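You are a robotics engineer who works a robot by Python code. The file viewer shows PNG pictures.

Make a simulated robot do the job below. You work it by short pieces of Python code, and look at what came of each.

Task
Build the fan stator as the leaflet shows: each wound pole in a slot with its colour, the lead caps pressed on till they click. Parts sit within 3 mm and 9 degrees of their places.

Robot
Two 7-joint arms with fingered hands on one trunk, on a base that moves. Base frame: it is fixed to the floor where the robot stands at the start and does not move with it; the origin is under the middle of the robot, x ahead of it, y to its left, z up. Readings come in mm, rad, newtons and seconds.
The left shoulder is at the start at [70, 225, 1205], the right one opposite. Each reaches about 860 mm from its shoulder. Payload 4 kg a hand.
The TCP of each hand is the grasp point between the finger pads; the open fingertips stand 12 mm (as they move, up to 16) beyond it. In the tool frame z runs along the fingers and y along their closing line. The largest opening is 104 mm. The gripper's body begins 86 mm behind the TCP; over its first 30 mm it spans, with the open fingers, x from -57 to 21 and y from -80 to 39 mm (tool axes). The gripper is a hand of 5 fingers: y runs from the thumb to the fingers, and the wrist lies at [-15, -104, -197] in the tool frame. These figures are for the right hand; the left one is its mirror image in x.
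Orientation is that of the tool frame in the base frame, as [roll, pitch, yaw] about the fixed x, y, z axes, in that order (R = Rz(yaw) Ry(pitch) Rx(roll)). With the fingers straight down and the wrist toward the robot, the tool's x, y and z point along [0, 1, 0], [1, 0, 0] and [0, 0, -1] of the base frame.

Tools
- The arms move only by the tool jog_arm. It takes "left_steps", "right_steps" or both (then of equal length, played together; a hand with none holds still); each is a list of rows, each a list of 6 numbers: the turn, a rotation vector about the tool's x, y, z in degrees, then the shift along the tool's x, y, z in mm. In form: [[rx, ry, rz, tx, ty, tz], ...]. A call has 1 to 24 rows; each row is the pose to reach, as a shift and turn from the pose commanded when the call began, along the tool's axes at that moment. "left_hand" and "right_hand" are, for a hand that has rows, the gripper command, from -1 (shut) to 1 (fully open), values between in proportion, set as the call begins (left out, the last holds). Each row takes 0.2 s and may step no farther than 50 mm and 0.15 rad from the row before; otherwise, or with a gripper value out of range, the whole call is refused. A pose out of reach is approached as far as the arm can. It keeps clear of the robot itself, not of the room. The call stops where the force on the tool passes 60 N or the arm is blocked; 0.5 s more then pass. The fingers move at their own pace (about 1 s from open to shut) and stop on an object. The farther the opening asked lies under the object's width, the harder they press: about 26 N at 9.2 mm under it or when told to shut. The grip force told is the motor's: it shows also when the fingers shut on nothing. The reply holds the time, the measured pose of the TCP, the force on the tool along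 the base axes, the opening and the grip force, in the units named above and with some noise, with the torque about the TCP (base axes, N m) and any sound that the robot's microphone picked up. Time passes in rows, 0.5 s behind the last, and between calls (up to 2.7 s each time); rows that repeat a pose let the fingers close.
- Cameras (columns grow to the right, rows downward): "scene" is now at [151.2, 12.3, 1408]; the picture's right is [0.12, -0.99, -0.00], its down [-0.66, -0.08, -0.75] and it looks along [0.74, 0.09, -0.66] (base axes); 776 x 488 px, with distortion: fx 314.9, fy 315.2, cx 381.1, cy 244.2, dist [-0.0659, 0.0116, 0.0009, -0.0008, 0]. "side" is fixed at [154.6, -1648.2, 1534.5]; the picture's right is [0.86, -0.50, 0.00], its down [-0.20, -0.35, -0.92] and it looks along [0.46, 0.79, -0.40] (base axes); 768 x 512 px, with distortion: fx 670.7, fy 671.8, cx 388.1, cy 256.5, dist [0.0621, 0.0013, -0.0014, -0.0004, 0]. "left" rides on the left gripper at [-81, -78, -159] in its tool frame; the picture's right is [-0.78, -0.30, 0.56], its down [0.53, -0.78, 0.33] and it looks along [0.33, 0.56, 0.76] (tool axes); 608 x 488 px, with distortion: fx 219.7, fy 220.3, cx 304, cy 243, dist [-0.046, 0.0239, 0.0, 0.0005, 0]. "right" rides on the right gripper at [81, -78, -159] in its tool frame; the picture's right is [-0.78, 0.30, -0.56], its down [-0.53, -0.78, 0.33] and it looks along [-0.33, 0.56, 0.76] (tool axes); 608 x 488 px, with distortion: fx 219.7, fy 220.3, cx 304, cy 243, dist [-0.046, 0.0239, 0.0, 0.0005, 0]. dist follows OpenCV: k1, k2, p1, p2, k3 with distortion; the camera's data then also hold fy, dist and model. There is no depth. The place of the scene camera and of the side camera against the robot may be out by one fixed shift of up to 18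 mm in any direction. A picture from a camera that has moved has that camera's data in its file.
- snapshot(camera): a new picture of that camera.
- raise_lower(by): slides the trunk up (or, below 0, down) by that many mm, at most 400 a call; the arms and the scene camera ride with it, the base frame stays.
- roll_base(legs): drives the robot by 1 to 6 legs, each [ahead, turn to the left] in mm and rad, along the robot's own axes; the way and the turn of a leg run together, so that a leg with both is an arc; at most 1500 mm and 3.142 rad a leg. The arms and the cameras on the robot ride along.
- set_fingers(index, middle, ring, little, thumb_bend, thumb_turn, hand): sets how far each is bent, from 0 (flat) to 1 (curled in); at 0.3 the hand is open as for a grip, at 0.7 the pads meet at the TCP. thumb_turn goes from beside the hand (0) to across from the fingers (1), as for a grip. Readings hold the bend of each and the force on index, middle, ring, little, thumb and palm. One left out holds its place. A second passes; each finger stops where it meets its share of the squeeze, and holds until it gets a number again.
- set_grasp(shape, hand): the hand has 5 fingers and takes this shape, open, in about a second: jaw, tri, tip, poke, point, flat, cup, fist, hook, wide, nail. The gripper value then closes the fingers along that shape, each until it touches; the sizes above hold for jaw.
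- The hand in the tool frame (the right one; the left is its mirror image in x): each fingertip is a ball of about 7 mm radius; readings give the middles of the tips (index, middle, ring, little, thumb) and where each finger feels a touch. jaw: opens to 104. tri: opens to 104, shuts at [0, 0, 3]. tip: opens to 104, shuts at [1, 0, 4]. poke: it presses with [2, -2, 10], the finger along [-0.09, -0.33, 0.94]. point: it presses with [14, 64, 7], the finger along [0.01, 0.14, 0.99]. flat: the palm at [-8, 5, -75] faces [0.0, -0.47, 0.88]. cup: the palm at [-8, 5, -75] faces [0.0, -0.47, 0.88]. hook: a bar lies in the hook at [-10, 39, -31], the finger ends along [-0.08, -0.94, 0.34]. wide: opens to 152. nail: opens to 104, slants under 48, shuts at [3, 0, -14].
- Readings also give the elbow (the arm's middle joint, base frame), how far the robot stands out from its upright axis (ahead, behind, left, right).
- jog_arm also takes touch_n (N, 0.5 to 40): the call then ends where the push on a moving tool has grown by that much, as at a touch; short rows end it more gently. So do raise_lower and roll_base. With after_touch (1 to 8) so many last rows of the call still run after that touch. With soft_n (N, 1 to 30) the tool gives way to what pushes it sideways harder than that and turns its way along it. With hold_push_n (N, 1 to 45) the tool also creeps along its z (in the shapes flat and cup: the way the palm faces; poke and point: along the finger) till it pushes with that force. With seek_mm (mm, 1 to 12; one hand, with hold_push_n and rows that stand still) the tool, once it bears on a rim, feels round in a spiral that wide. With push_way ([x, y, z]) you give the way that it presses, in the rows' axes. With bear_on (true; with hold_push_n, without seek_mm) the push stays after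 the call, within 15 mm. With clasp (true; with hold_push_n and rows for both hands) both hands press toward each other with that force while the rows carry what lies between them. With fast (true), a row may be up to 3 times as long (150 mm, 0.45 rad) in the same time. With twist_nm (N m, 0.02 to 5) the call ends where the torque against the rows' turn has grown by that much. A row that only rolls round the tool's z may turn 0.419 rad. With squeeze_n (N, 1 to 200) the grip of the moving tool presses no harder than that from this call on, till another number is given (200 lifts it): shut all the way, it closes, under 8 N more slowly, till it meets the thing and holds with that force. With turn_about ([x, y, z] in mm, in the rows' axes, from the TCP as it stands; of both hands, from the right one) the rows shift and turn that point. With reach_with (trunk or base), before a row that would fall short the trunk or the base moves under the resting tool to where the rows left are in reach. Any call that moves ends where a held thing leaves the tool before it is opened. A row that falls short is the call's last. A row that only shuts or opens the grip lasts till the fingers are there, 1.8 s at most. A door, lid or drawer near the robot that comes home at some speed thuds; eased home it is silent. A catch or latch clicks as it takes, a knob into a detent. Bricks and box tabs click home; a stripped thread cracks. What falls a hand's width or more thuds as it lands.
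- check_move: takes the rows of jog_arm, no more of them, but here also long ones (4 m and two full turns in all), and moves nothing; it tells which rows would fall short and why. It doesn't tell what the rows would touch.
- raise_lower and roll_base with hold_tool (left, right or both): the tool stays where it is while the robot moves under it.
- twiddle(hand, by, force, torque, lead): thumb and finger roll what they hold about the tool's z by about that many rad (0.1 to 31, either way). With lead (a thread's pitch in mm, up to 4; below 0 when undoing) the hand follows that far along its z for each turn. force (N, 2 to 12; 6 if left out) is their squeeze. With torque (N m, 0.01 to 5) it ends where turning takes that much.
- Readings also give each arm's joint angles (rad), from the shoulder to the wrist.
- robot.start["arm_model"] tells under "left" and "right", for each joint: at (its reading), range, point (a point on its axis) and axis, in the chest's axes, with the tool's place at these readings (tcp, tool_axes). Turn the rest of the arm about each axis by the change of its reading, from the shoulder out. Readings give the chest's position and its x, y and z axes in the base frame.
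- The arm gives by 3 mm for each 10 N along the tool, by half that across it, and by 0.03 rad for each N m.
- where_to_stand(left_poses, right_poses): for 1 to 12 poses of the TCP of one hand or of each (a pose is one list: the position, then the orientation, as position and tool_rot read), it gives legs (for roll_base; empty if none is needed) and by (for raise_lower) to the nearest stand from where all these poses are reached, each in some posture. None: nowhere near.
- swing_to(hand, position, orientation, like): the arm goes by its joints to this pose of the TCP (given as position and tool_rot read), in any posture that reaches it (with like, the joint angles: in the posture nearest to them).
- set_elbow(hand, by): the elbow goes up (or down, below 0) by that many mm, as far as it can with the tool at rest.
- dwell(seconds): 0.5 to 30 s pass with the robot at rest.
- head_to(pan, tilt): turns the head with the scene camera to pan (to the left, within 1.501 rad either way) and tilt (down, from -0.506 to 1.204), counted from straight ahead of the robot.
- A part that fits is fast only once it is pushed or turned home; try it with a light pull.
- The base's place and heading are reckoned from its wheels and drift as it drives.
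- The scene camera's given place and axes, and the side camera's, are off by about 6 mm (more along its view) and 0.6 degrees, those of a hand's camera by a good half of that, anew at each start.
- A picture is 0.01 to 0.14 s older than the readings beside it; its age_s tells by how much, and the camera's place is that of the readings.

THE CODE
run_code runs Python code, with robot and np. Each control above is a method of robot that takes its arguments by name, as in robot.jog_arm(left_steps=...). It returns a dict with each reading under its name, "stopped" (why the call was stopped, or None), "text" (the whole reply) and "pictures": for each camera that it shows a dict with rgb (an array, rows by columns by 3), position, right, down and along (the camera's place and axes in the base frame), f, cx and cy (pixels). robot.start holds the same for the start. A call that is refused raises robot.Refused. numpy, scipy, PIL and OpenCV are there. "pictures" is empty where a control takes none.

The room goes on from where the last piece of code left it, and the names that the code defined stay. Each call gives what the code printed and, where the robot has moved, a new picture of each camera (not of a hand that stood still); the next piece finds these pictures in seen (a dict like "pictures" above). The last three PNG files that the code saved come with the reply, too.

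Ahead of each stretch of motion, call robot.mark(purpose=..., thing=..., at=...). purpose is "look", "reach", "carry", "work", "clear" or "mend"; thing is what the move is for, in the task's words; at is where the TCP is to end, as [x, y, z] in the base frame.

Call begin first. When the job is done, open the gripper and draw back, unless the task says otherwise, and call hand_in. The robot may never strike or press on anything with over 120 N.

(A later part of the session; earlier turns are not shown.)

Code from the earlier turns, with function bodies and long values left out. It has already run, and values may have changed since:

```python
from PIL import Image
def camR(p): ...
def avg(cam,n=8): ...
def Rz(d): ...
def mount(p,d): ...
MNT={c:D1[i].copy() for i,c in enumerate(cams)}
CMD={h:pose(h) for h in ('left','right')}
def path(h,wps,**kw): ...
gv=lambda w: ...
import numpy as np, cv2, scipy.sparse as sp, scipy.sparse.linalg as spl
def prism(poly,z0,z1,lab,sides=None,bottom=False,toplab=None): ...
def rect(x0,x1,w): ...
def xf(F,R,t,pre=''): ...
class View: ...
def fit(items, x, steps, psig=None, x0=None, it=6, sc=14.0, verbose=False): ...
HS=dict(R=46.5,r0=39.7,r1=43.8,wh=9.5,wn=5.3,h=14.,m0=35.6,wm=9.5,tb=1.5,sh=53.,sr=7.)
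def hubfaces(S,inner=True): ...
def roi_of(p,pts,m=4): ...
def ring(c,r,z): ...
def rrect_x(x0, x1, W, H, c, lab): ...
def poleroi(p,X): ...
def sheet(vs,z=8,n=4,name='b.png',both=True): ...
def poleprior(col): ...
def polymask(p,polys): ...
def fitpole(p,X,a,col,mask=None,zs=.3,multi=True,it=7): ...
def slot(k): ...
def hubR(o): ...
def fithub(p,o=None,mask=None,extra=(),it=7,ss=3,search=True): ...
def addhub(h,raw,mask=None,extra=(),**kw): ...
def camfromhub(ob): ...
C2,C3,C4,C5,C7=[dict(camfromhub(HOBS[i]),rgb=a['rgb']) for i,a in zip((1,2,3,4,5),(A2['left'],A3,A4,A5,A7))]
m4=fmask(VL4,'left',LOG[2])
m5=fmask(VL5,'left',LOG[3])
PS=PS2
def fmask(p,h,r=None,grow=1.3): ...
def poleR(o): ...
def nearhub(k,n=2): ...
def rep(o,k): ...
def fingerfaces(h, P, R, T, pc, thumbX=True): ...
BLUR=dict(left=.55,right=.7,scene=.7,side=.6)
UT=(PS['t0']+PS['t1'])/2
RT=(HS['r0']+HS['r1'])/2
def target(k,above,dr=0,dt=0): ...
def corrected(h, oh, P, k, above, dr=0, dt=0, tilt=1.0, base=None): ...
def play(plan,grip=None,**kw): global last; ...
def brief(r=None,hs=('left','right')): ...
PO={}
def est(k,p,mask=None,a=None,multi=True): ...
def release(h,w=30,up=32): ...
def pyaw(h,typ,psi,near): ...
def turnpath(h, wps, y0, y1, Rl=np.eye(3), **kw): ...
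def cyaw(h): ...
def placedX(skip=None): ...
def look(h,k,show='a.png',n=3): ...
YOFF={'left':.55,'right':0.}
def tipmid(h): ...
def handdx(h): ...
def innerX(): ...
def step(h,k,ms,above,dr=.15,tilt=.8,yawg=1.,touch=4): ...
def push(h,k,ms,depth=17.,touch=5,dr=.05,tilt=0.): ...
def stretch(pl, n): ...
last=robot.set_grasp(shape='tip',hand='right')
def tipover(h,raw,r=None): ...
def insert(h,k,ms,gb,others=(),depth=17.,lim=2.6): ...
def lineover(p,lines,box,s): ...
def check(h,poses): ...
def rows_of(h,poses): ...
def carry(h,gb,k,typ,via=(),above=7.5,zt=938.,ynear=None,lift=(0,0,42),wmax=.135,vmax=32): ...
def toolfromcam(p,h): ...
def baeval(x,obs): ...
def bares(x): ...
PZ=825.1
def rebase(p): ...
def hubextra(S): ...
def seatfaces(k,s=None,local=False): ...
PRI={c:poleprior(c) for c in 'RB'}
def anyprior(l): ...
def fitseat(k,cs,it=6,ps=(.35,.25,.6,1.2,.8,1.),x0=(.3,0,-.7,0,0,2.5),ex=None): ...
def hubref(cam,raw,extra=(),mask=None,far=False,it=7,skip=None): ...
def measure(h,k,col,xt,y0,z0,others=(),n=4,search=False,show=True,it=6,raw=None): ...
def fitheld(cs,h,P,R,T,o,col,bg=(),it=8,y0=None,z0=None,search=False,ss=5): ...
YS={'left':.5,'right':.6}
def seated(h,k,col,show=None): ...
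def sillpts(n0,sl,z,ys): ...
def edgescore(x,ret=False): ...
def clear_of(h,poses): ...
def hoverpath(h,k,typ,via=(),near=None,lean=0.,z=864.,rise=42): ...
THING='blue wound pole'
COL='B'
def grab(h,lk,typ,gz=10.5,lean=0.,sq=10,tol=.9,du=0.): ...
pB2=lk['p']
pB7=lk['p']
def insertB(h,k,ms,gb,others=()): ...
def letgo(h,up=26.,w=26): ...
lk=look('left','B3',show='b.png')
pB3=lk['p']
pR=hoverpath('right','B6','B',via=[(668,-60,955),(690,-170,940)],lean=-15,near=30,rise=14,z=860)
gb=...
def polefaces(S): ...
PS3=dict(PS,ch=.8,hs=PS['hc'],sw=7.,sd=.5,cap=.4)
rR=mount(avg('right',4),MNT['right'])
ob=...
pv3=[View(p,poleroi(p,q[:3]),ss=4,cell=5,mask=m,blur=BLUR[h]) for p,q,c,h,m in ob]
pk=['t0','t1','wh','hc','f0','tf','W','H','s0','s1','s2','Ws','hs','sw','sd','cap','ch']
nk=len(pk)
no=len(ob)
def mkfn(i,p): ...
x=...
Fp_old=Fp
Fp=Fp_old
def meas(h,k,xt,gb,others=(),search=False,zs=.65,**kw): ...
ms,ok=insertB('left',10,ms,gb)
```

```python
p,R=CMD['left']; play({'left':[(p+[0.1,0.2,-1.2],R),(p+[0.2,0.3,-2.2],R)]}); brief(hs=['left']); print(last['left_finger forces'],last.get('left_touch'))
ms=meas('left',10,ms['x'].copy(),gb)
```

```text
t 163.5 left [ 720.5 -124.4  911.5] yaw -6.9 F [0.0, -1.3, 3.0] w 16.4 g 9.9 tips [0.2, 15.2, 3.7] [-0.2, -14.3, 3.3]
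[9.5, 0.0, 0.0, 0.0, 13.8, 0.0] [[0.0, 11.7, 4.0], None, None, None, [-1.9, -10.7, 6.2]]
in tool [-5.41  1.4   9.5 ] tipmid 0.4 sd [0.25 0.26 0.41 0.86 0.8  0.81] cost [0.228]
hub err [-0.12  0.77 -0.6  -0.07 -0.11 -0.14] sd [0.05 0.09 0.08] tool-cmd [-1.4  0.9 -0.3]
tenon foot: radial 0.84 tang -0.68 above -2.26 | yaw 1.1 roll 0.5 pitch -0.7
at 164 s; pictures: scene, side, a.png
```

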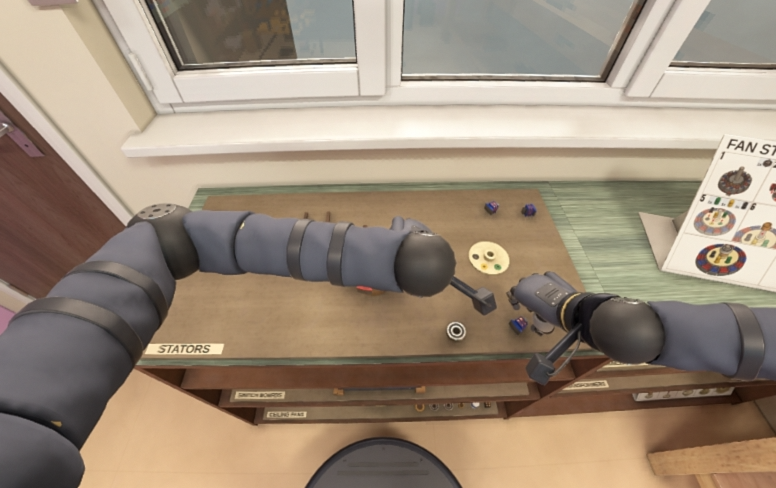

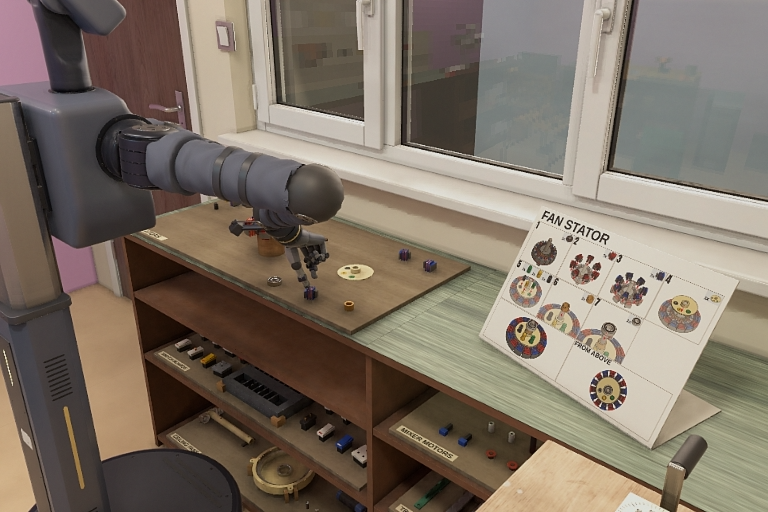

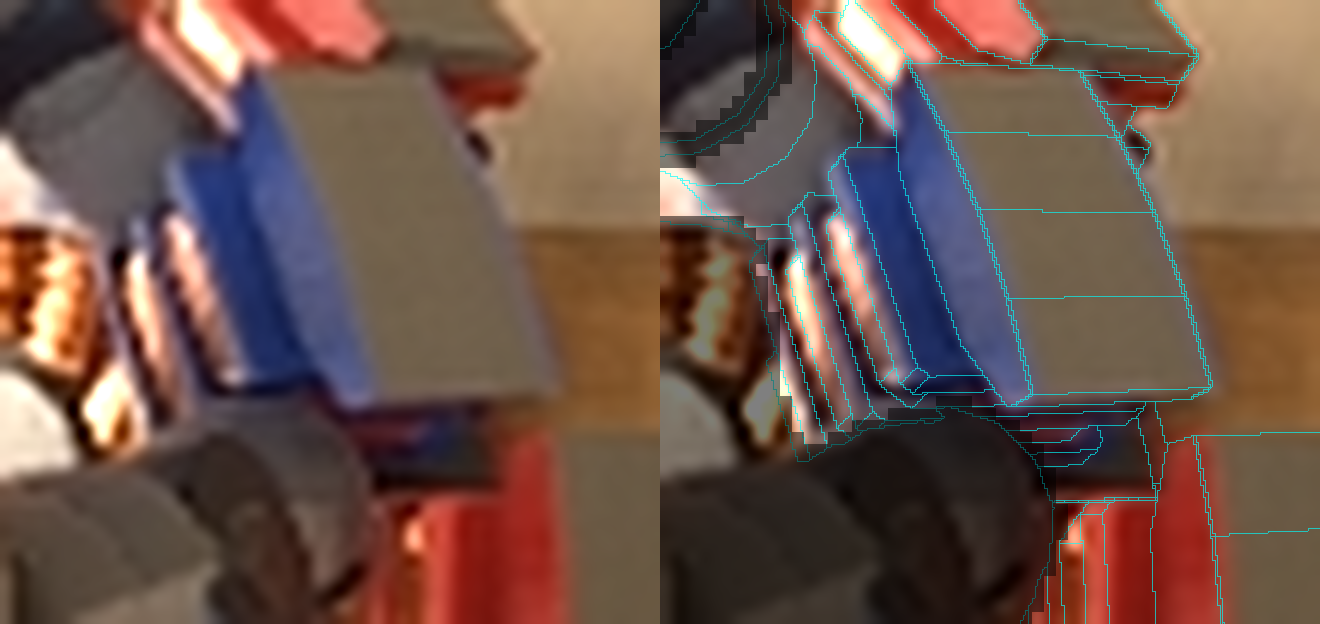

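```python
p,R=CMD['left']; CMD_keep=p.copy()
def letgo(h,up=26.,w=26,first=-.3):
    p,R=CMD[h]; robot.mark(purpose='clear',thing=THING,at=[float(v) for v in p+[0,0,up]])
    play({h:[(p+[0,0,first],R),(p+[0,0,first+.6],R),(p+[0,0,4+first],R),(p+[0,0,up*.6],R),(p+[0,0,up],R)]},{h:gv(w)}); brief(hs=[h])
letgo('left',first=1.,up=28); x,C=seated('left',10,'B',show='a.png')
```

```text
t 166.4 left [ 721.1 -126.1  936. ] yaw -7.1 F [0.7, 0.3, 0.7] w 25.7 g 0.1 tips [0.1, 20.4, 3.6] [-0.1, -21.7, 3.3]
hub err [ 0.29 -0.43 -2.04] scan 0.30000000000000004
seat 10 [0.56 0.07 0.11 0.7  0.68 1.67] [0.35]
at 166 s; pictures: scene, left, side, a.png
```

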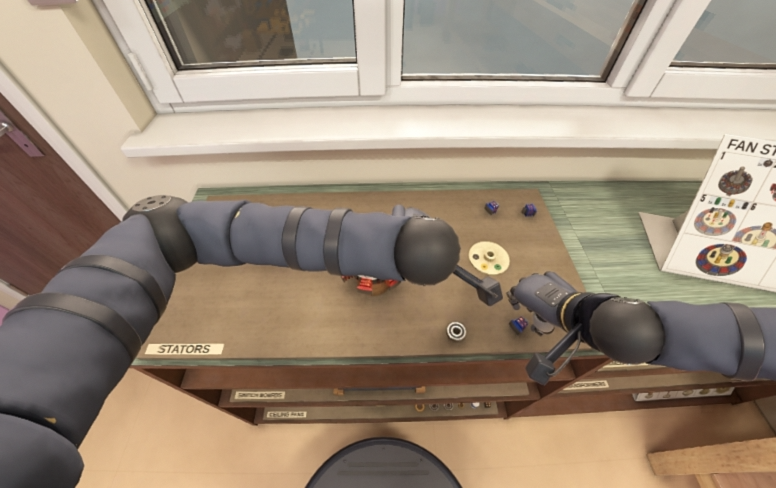

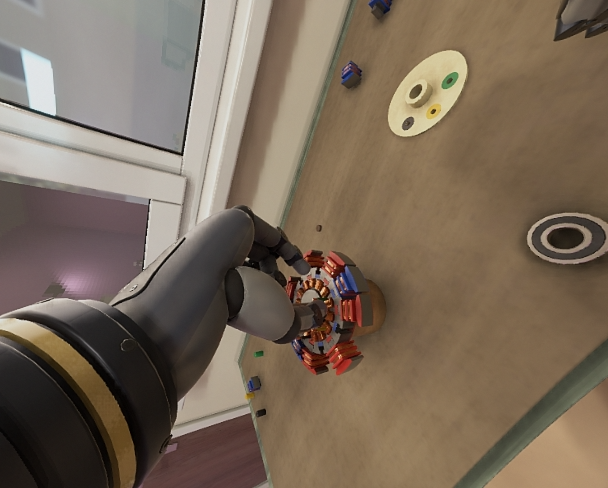

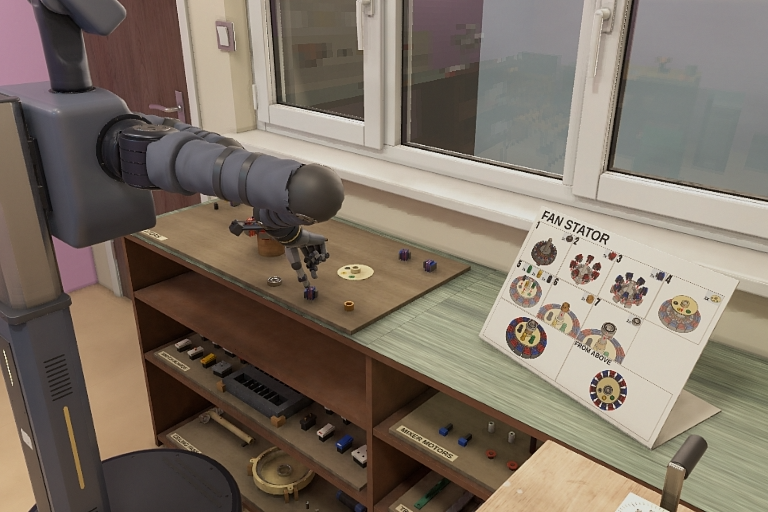

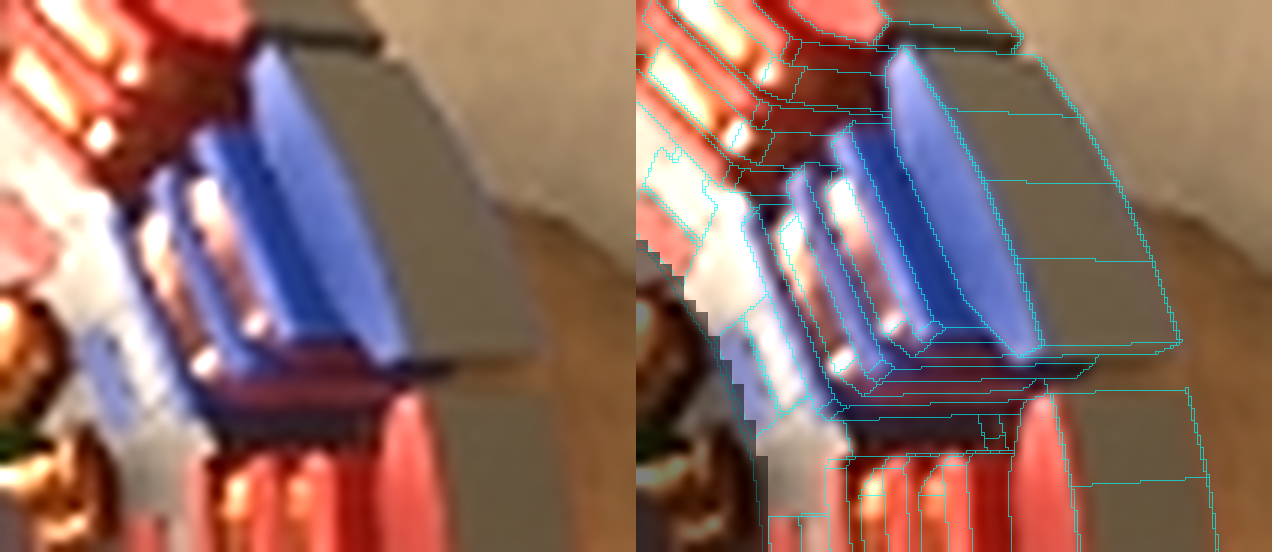

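```python
pL=hoverpath('left','B1','B',via=[(672,-85,958),(675,0,950)],lean=15,near=10)
lk=look('right','B6',show='b.png')
if pL and lk['cost']<.25:
    robot.mark(purpose='reach',thing=THING,at=[float(PO['B1'][0]),float(PO['B1'][1]),838.0])
    play({'left':pL},{'left':gv(34)}); brief(hs=['left'])
    gb=grab('right',lk,'B',gz=12.9,lean=-15,tol=.8)
    if gb:
        xt=carry('right',gb,8,'B',lift=(6,3,36),via=[(700,-240,920)],ynear=110,above=11,zt=945,vmax=36)
        if xt is not None: ms=meas('right',8,xt,gb,search=True); sheet(ms['vv']+[ms['vh']],name='c.png')
```

```text
clearance sill, shaft (77.4, 42.4)
left B1 yaw 17 15 every row is in reach
B6 was [ 705.5 -371.   825.1  134.3] now [ 705.73 -370.43  825.43  134.22] cost 0.105 tool [ 707.4 -369.2  860.6]
t 169.9 left [761.7 328.2 865.3] yaw 16.8 F [0.7, -0.2, 0.4] w 32.6 g 0.0 tips [0.2, 24.4, 3.9] [0.0, -24.8, 3.5]
before closing: pinch point off by [-1.06  0.77  0.19] cost 0.098
t 172.4 right [ 706.  -370.6  840. ] yaw 44.1 F [-0.2, -1.2, 0.3] w 14.5 g 10.5 tips [0.9, 12.3, 3.7] [0.2, -16.7, 3.5]
  clearance sill, shaft (292.6, 34.2)
12 rows
t 175.3 right [683.7 -95.8 928.1] yaw 118.9 F [-0.8, 0.2, -0.5] w 14.7 g 10.0 tips [0.9, 12.3, 3.7] [-0.1, -17.0, 2.2]
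in tool [ 5.22 -3.88 12.33] tipmid -2.3 sd [0.24 0.22 0.44 0.65 0.68 0.7 ] cost [0.22]
hub err [ 1.19  0.45 -1.13  0.1  -0.08 -0.33] sd [0.07 0.07 0.09] tool-cmd [1.6 2.2 1. ]
tenon foot: radial -2.31 tang -0.20 above 12.41 | yaw 0.5 roll 0.9 pitch -1.0
at 175 s; pictures: scene, right, left, side, b.png, a.png, c.png
```

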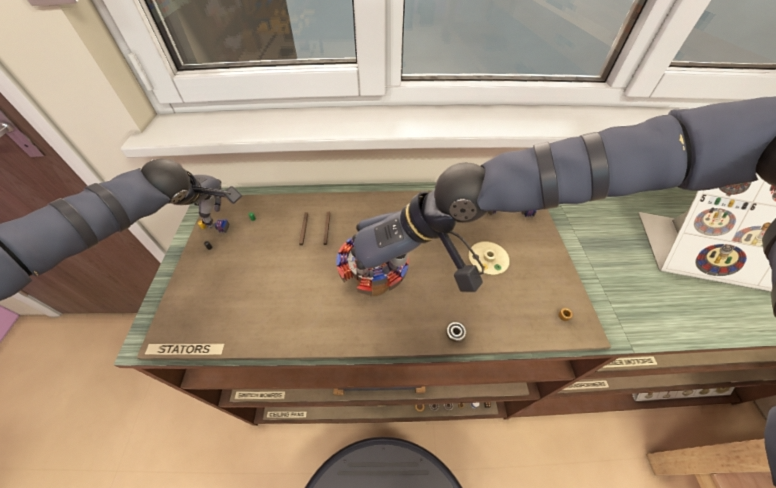

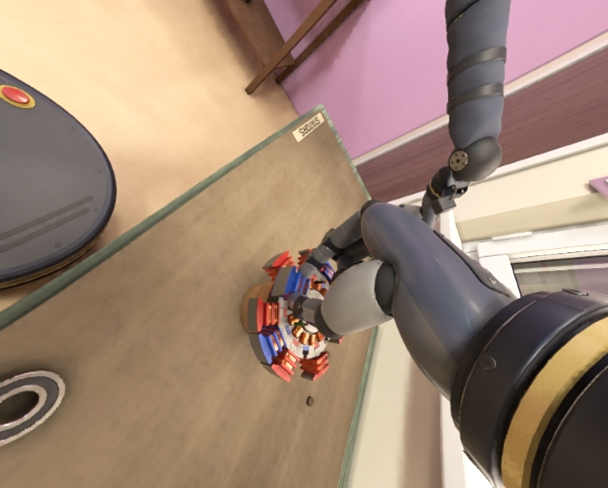

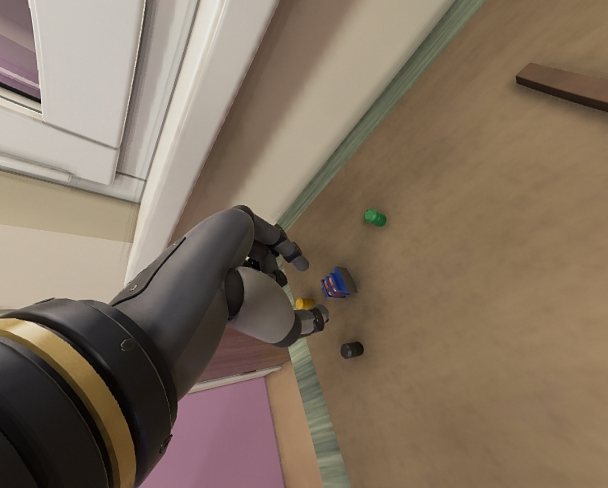

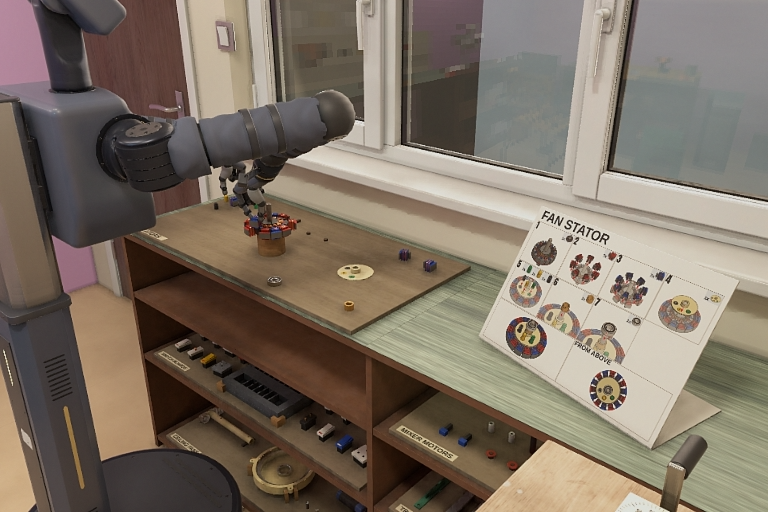

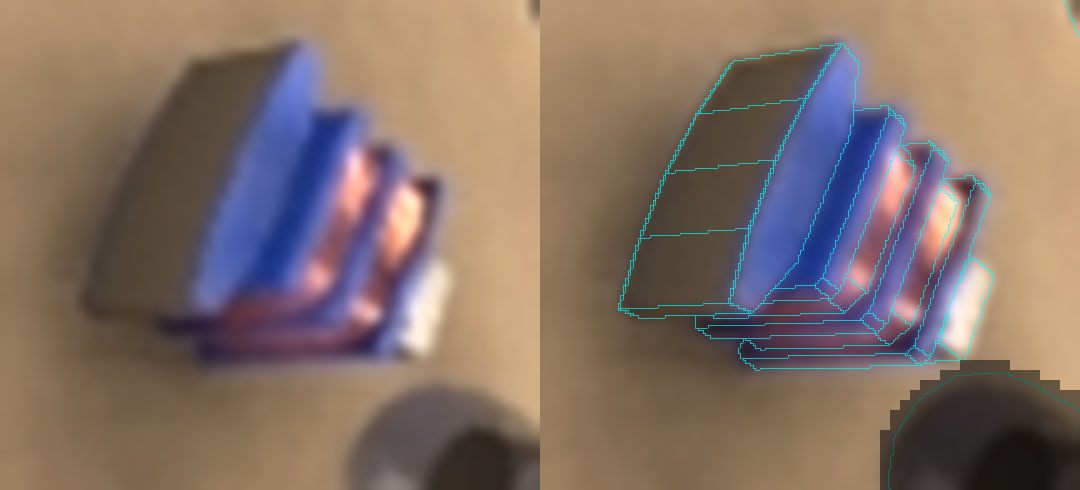

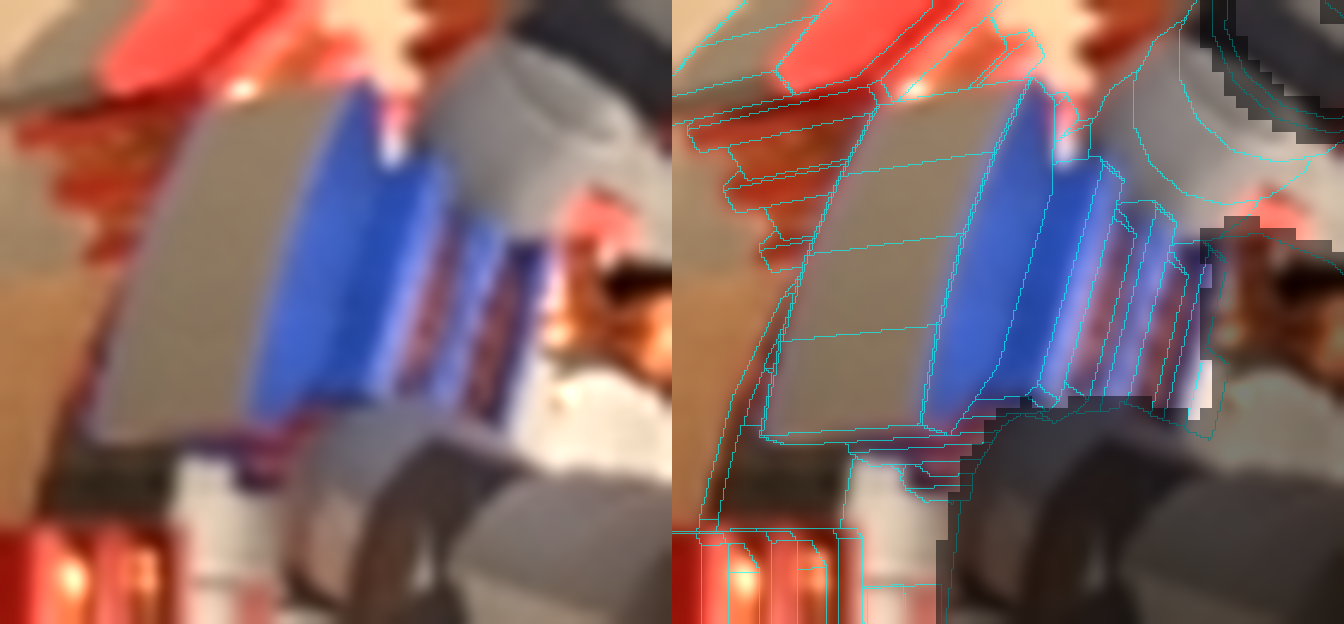

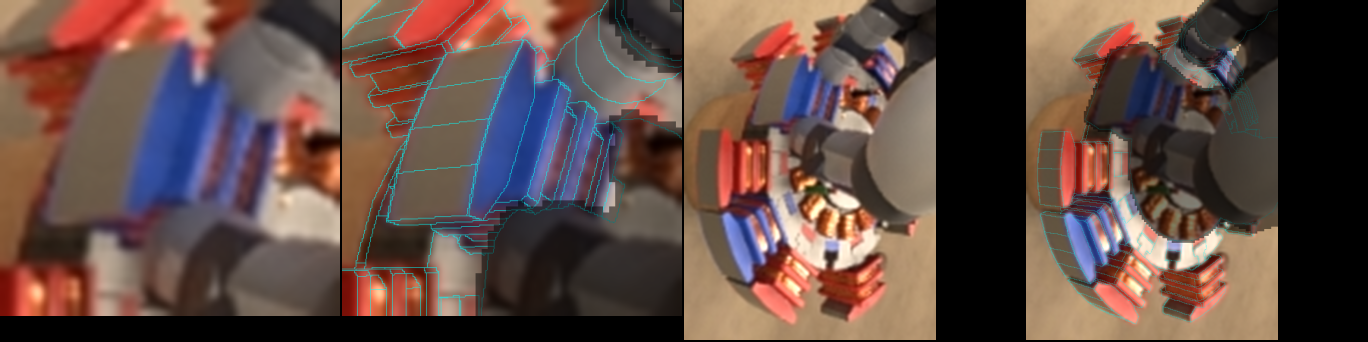

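```python
ms,ok=insertB('right',8,ms,gb); print(ok)
```

```text
t 176.4 right [680.6 -98.2 918.5] yaw 118.9 F [-0.1, 0.5, 0.2] w 13.9 g 10.0 tips [0.9, 12.3, 3.7] [1.3, -16.5, 3.1]
in tool [ 6.16 -3.37 12.37] tipmid -2.1 sd [0.27 0.28 0.46 0.76 0.84 0.82] cost [0.177]
hub err [ 1.62 -0.73 -0.57  0.16 -0.02 -0.24] sd [0.07 0.06 0.08] tool-cmd [1.3 2.  1.2]
tenon foot: radial 1.66 tang 0.18 above 2.04 | yaw -3.3 roll -0.3 pitch -2.2
t 178.3 right [682.  -96.7 917. ] yaw 121.5 F [-1.9, -0.8, 2.3] w 14.3 g 10.0 tips [0.9, 12.3, 3.7] [2.0, -16.4, 3.0]
STOPPED: stopped in row 7 (right hand): the force on the tool changed by as much as was asked; the commanded pose now lies on the row's line, as far along as t
commanded foot height 0.8
[10.1, 0.1, 0.0, 0.1, 10.4, 0.0] [[0.8, 8.2, 4.2], None, None, None, [1.3, -12.4, 3.4]]
in tool [ 6.56 -3.39 11.97] tipmid -2.0 sd [0.27 0.25 0.44 0.65 0.75 0.84] cost [0.172]
hub err [ 1.73 -1.28 -0.32  0.12 -0.01 -0.25] sd [0.07 0.06 0.09] tool-cmd [0.5 2.1 1.1]
tenon foot: radial 1.26 tang -0.49 above 0.80 | yaw -1.3 roll -1.2 pitch -2.9
False
at 178 s; pictures: scene, right, side, a.png
```

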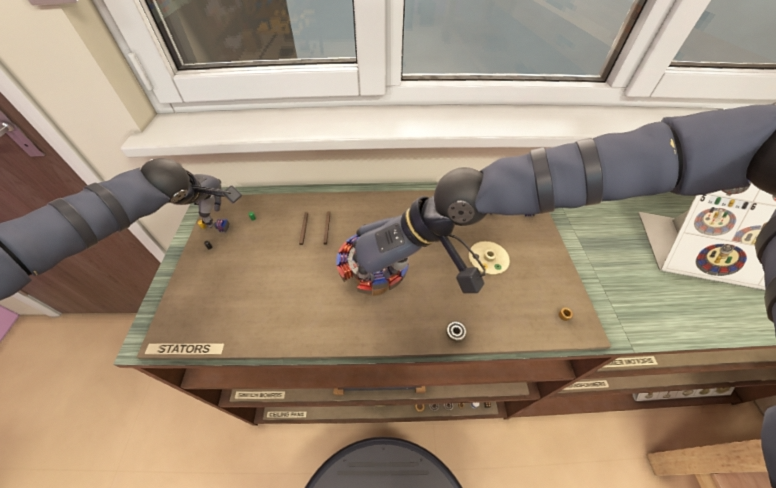

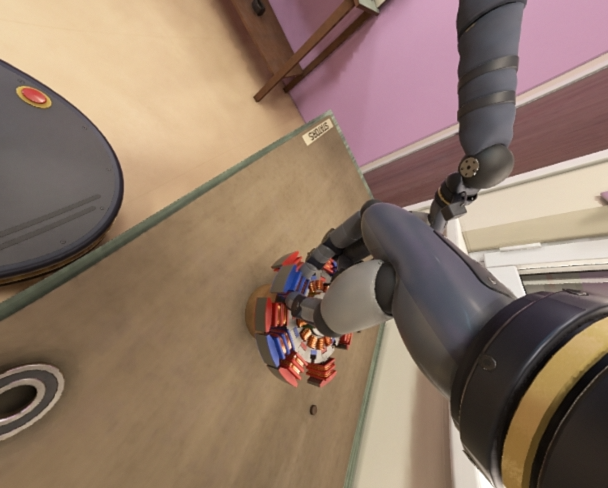

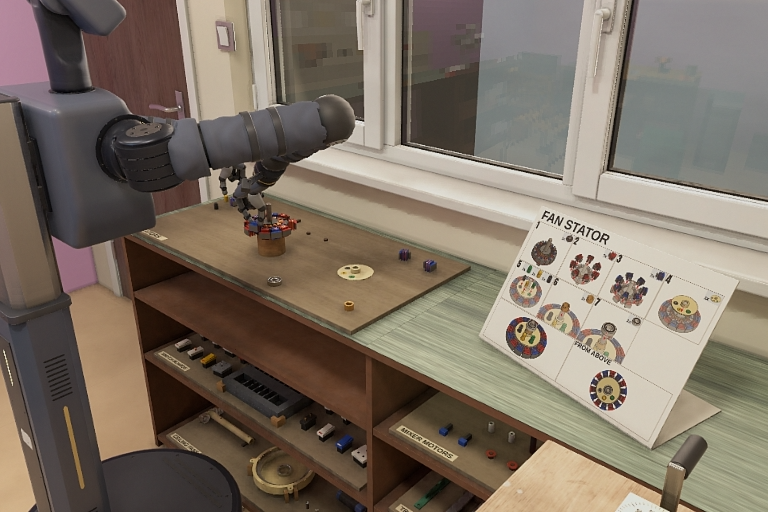

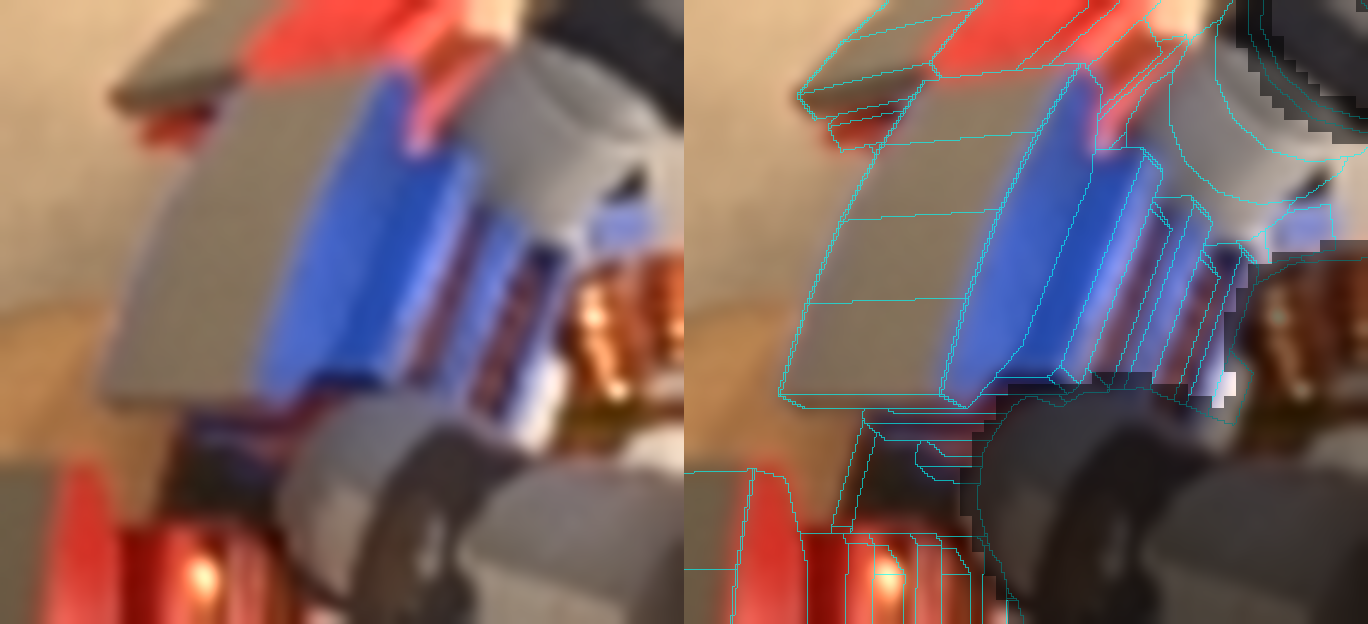

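```python
def shiftray(ms,b,k):
    r_=ms['o'][:3]-ms['C']['position']; r_/=np.linalg.norm(r_); ms=dict(ms); ms['o']=ms['o'].copy(); ms['o'][:3]+=r_*b; ms['x']=ms['x'].copy(); ms['x'][:3]+=ms['R'].T@r_*b; ms['d']=rep(ms['o'],k); return ms
ms2=shiftray(ms,1.1,8)
robot.mark(purpose='mend',thing=THING,at=[float(v) for v in CMD['right'][0]-[0,0,5]])
xt=step('right',8,ms2,1.8,dr=.1,tilt=.9,yawg=.7,touch=None)
ms=meas('right',8,xt,gb); ms2=shiftray(ms,.9,8)
```

```text
tenon foot: radial 0.62 tang -0.92 above 0.02 | yaw -1.3 roll -1.2 pitch -2.9
t 178.8 right [681.3 -97.2 917.4] yaw 122.3 F [-1.5, -0.6, -0.6] w 14.2 g 9.5 tips [0.9, 12.3, 3.7] [0.6, -16.5, 3.2]
in tool [ 7.08 -3.02 12.15] tipmid -2.1 sd [0.3  0.3  0.46 0.87 0.89 0.96] cost [0.193]
hub err [ 2.51 -0.57 -1.18  0.14 -0.14 -0.21] sd [0.07 0.06 0.08] tool-cmd [ 1.3  3.7 -0.1]
tenon foot: radial 0.32 tang -0.76 above 0.03 | yaw -0.5 roll -0.1 pitch -4.5
tenon foot: radial -0.23 tang -1.11 above -0.60 | yaw -0.5 roll -0.1 pitch -4.5
at 179 s; pictures: scene, side, a.png
```

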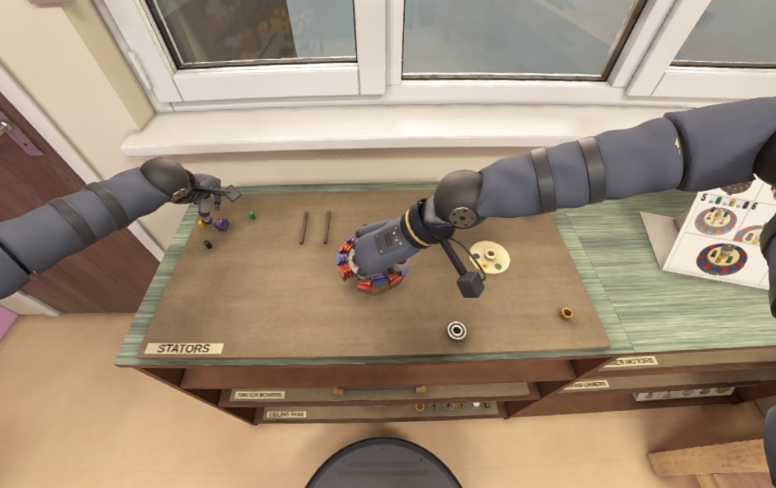

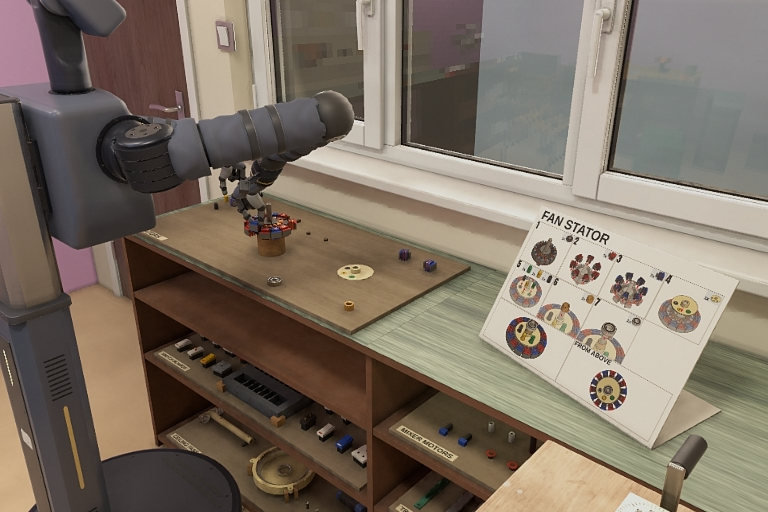

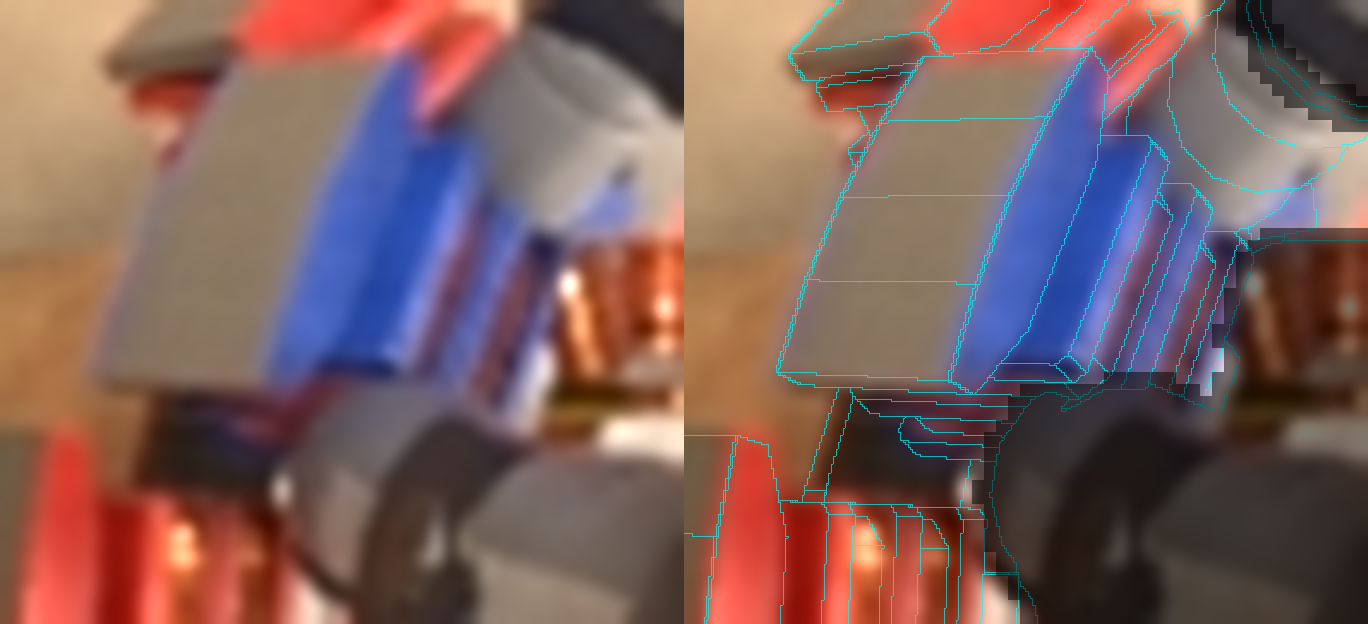

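```python
ms2=shiftray(ms,1.5,8)
xt=step('right',8,ms2,1.0,dr=.45,tilt=.8,yawg=0,touch=None)
ms=meas('right',8,xt,gb,others=('side',)); sheet(ms['vv']+[ms['vh']],name='c.png')
ms1=meas('right',8,xt,gb,raw=ms['raw'])
```

```text
tenon foot: radial -0.59 tang -1.34 above -1.02 | yaw -0.5 roll -0.1 pitch -4.5
t 179.4 right [683.2 -99.7 917.6] yaw 122.1 F [-0.6, -0.9, -1.1] w 14.5 g 9.8 tips [0.9, 12.3, 3.7] [0.6, -17.4, 3.2]
in tool [ 6.76 -3.34 11.89] tipmid -2.5 sd [0.29 0.28 0.44 0.86 0.87 0.96] cost [0.185, 0.398]
hub err [ 2.89 -0.53 -0.56  0.12 -0.06 -0.21] sd [0.07 0.07 0.08] tool-cmd [ 2.6  2.8 -0.1]
tenon foot: radial 0.62 tang 1.82 above 2.32 | yaw 1.8 roll 0.9 pitch -1.0
in tool [ 6.75 -3.34 11.86] tipmid -2.5 sd [0.32 0.3  0.48 0.88 0.91 1.03] cost [0.185]
hub err [ 2.89 -0.53 -0.56  0.12 -0.06 -0.21] sd [0.07 0.07 0.08] tool-cmd [ 2.6  2.8 -0.1]
tenon foot: radial 0.63 tang 1.69 above 2.35 | yaw 2.1 roll 0.6 pitch -1.0
at 179 s; pictures: scene, right, side, c.png, a.png
```

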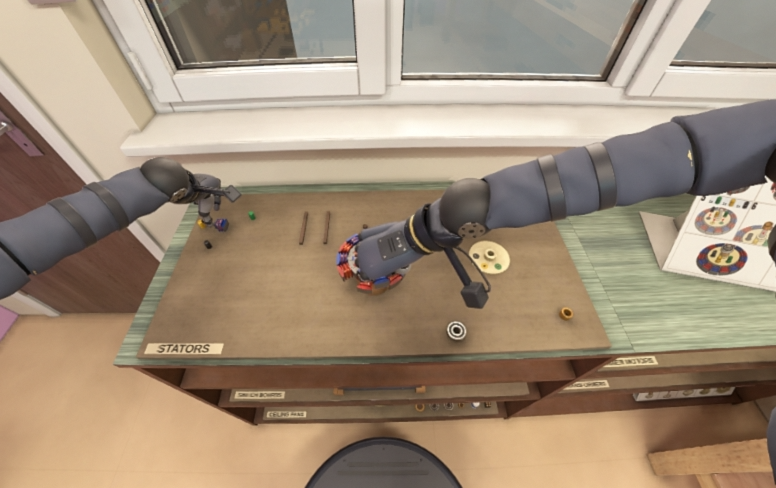

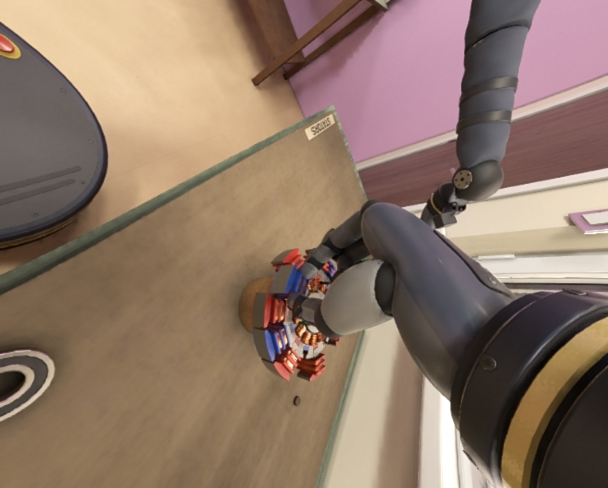

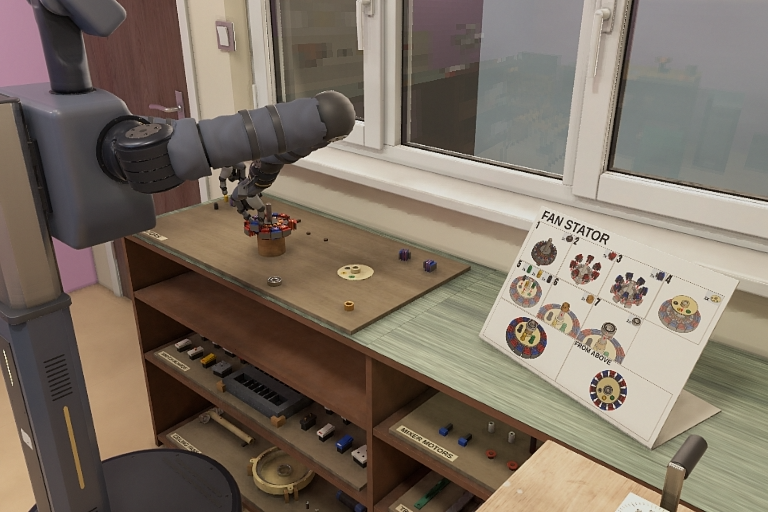

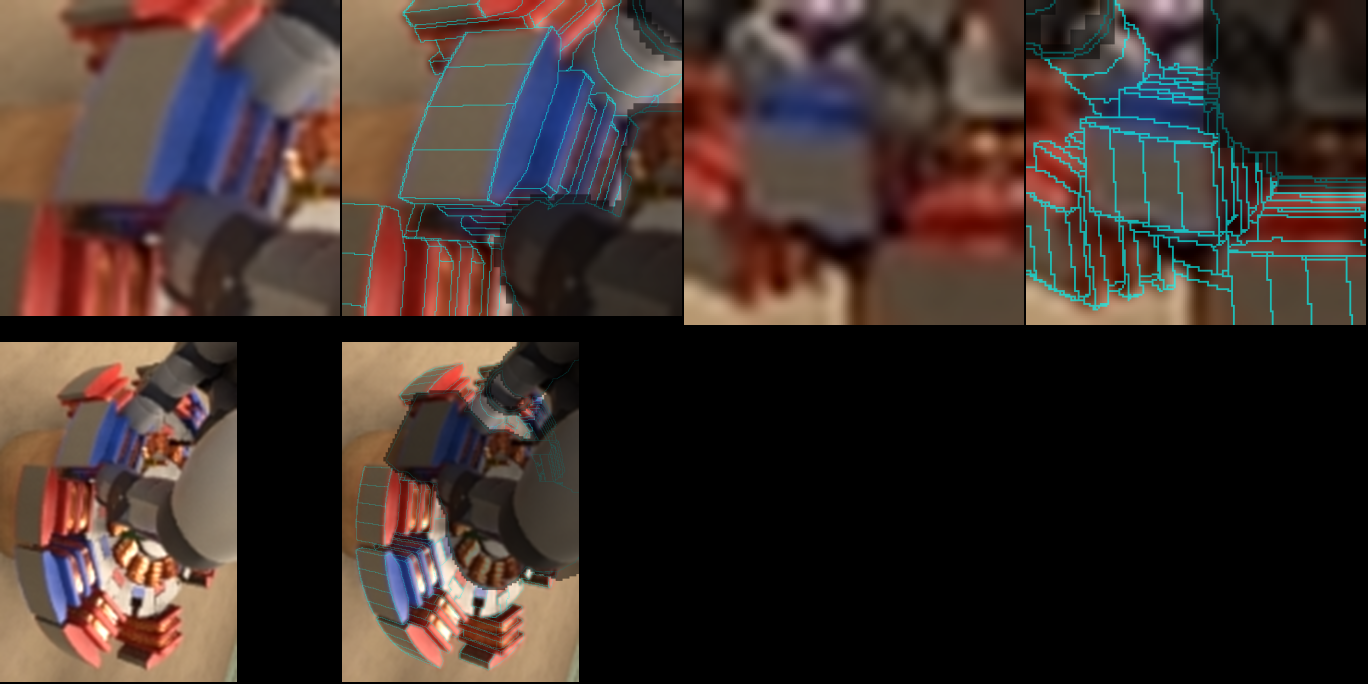

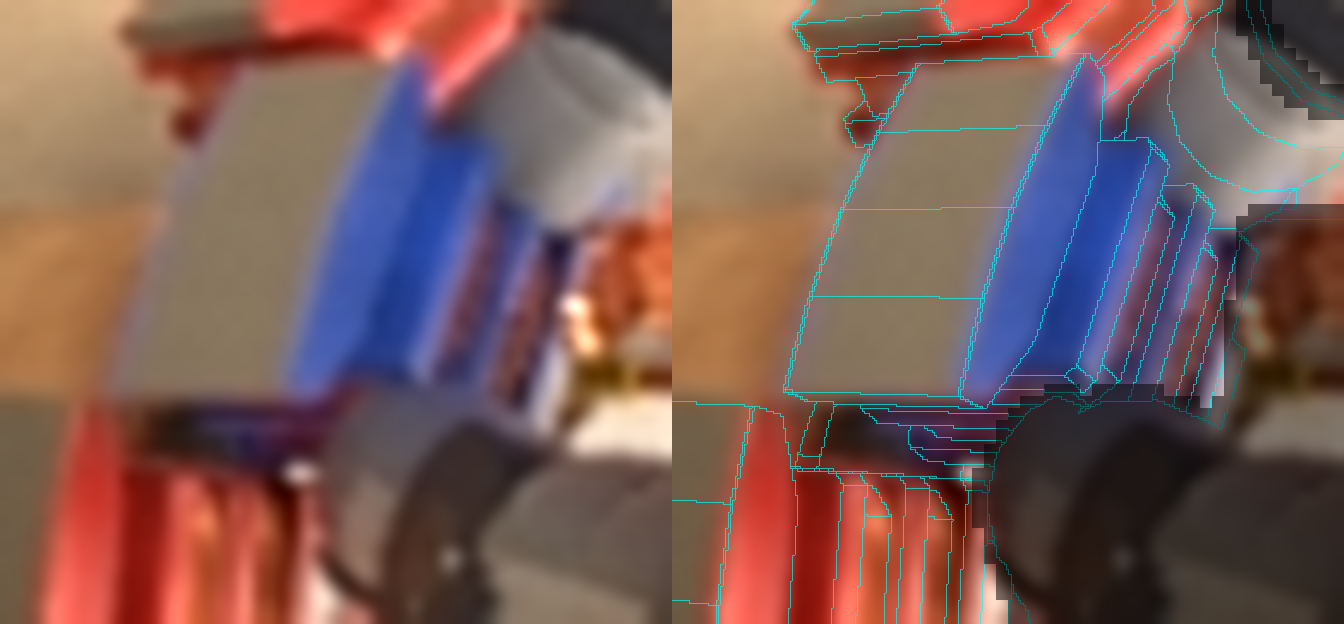

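```python
import inspect
print(CMD['right'][0], ms['d'], ms['x'].round(2))
msn=meas('right',8,ms['x'].copy(),gb)
print(msn['d'],msn['x'].round(2))
```

```text
[ 679.08119451 -101.06875141  917.48935995] [0.62104223 1.82377398 2.32275932] [   6.76   -3.34   11.89 -147.48    0.94   -0.97]
in tool [ 6.82 -3.39 11.77] tipmid -2.5 sd [0.31 0.29 0.48 0.88 0.91 1.02] cost [0.187]
hub err [ 2.91 -0.51 -0.59  0.13 -0.07 -0.21] sd [0.07 0.07 0.08] tool-cmd [ 2.5  2.7 -0.1]
tenon foot: radial 0.76 tang 1.76 above 2.42 | yaw 2.1 roll 0.6 pitch -1.0
[0.75757082 1.75872208 2.41895055] [   6.82   -3.39   11.77 -147.19    0.58   -1.03]
at 179 s; pictures: a.png
```

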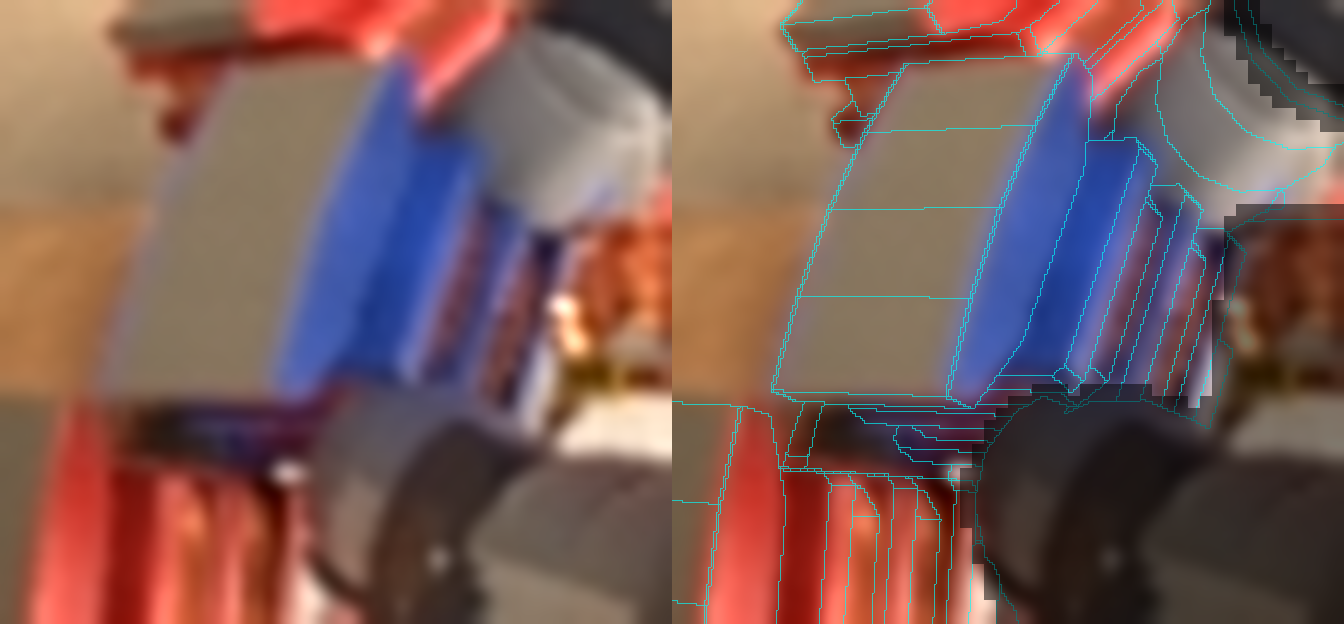

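```python
try:
    ms2=meas('right',8,msn['x'].copy(),gb,others=('scene',),n=6)
    print(ms2['d'])
    Image.fromarray(np.hstack(ms2['vv'][1].show(16,1.5))).save('b.png')
except Exception as e:
    import traceback; traceback.print_exc()
print(HS,PS,RT,UT)
```

```text
in tool [ 6.74 -3.32 11.94] tipmid -2.5 sd [0.26 0.25 0.38 0.82 0.86 0.95] cost [0.194, 0.125]
hub err [ 2.91 -0.51 -0.59  0.13 -0.07 -0.2 ] sd [0.07 0.07 0.08] tool-cmd [ 2.5  2.7 -0.1]
tenon foot: radial 0.64 tang 1.71 above 2.28 | yaw 2.0 roll 0.7 pitch -1.1
[0.63584295 1.71146259 2.27707107]
{'R': 47.058, 'r0': 39.39142601596572, 'r1': 43.47557183758505, 'wh': 9.726483878942043, 'wn': 5.47092419367896, 'h': 15.655236786080193, 'm0': 35.3393233628391, 'wm': 9.537932047870413, 'tb': 2.533263320575684, 'sh': 53.0, 'sr': 7.0} {'t0': np.float64(-15.627546463798685), 't1': np.float64(-11.819671572656384), 'wh': np.float64(9.398753374361982), 'wn': np.float64(4.051994123012434), 'hc': np.float64(16.10101061302996), 'f0': np.float64(-7.533794588571014), 'f1': np.float64(7.533794588571014), 'tf': np.float64(2.372726545217206), 'W': np.float64(18.900494421404563), 'H': np.float64(25.673392213545355), 'Ww': np.float64(17.11492561788202), 'Hw': np.float64(22.92540864487312), 's0': np.float64(9.865260906286712), 's1': np.float64(14.04103405526318), 's2': np.float64(12.534648509251458), 'Ws': np.float64(27.485152523947455), 'cap': 0.3, 'ws': np.float64(14.179377384929447), 'ts': 0.3} 41.433498926775385 -13.723609018227535
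at 179 s; pictures: a.png, b.png
```

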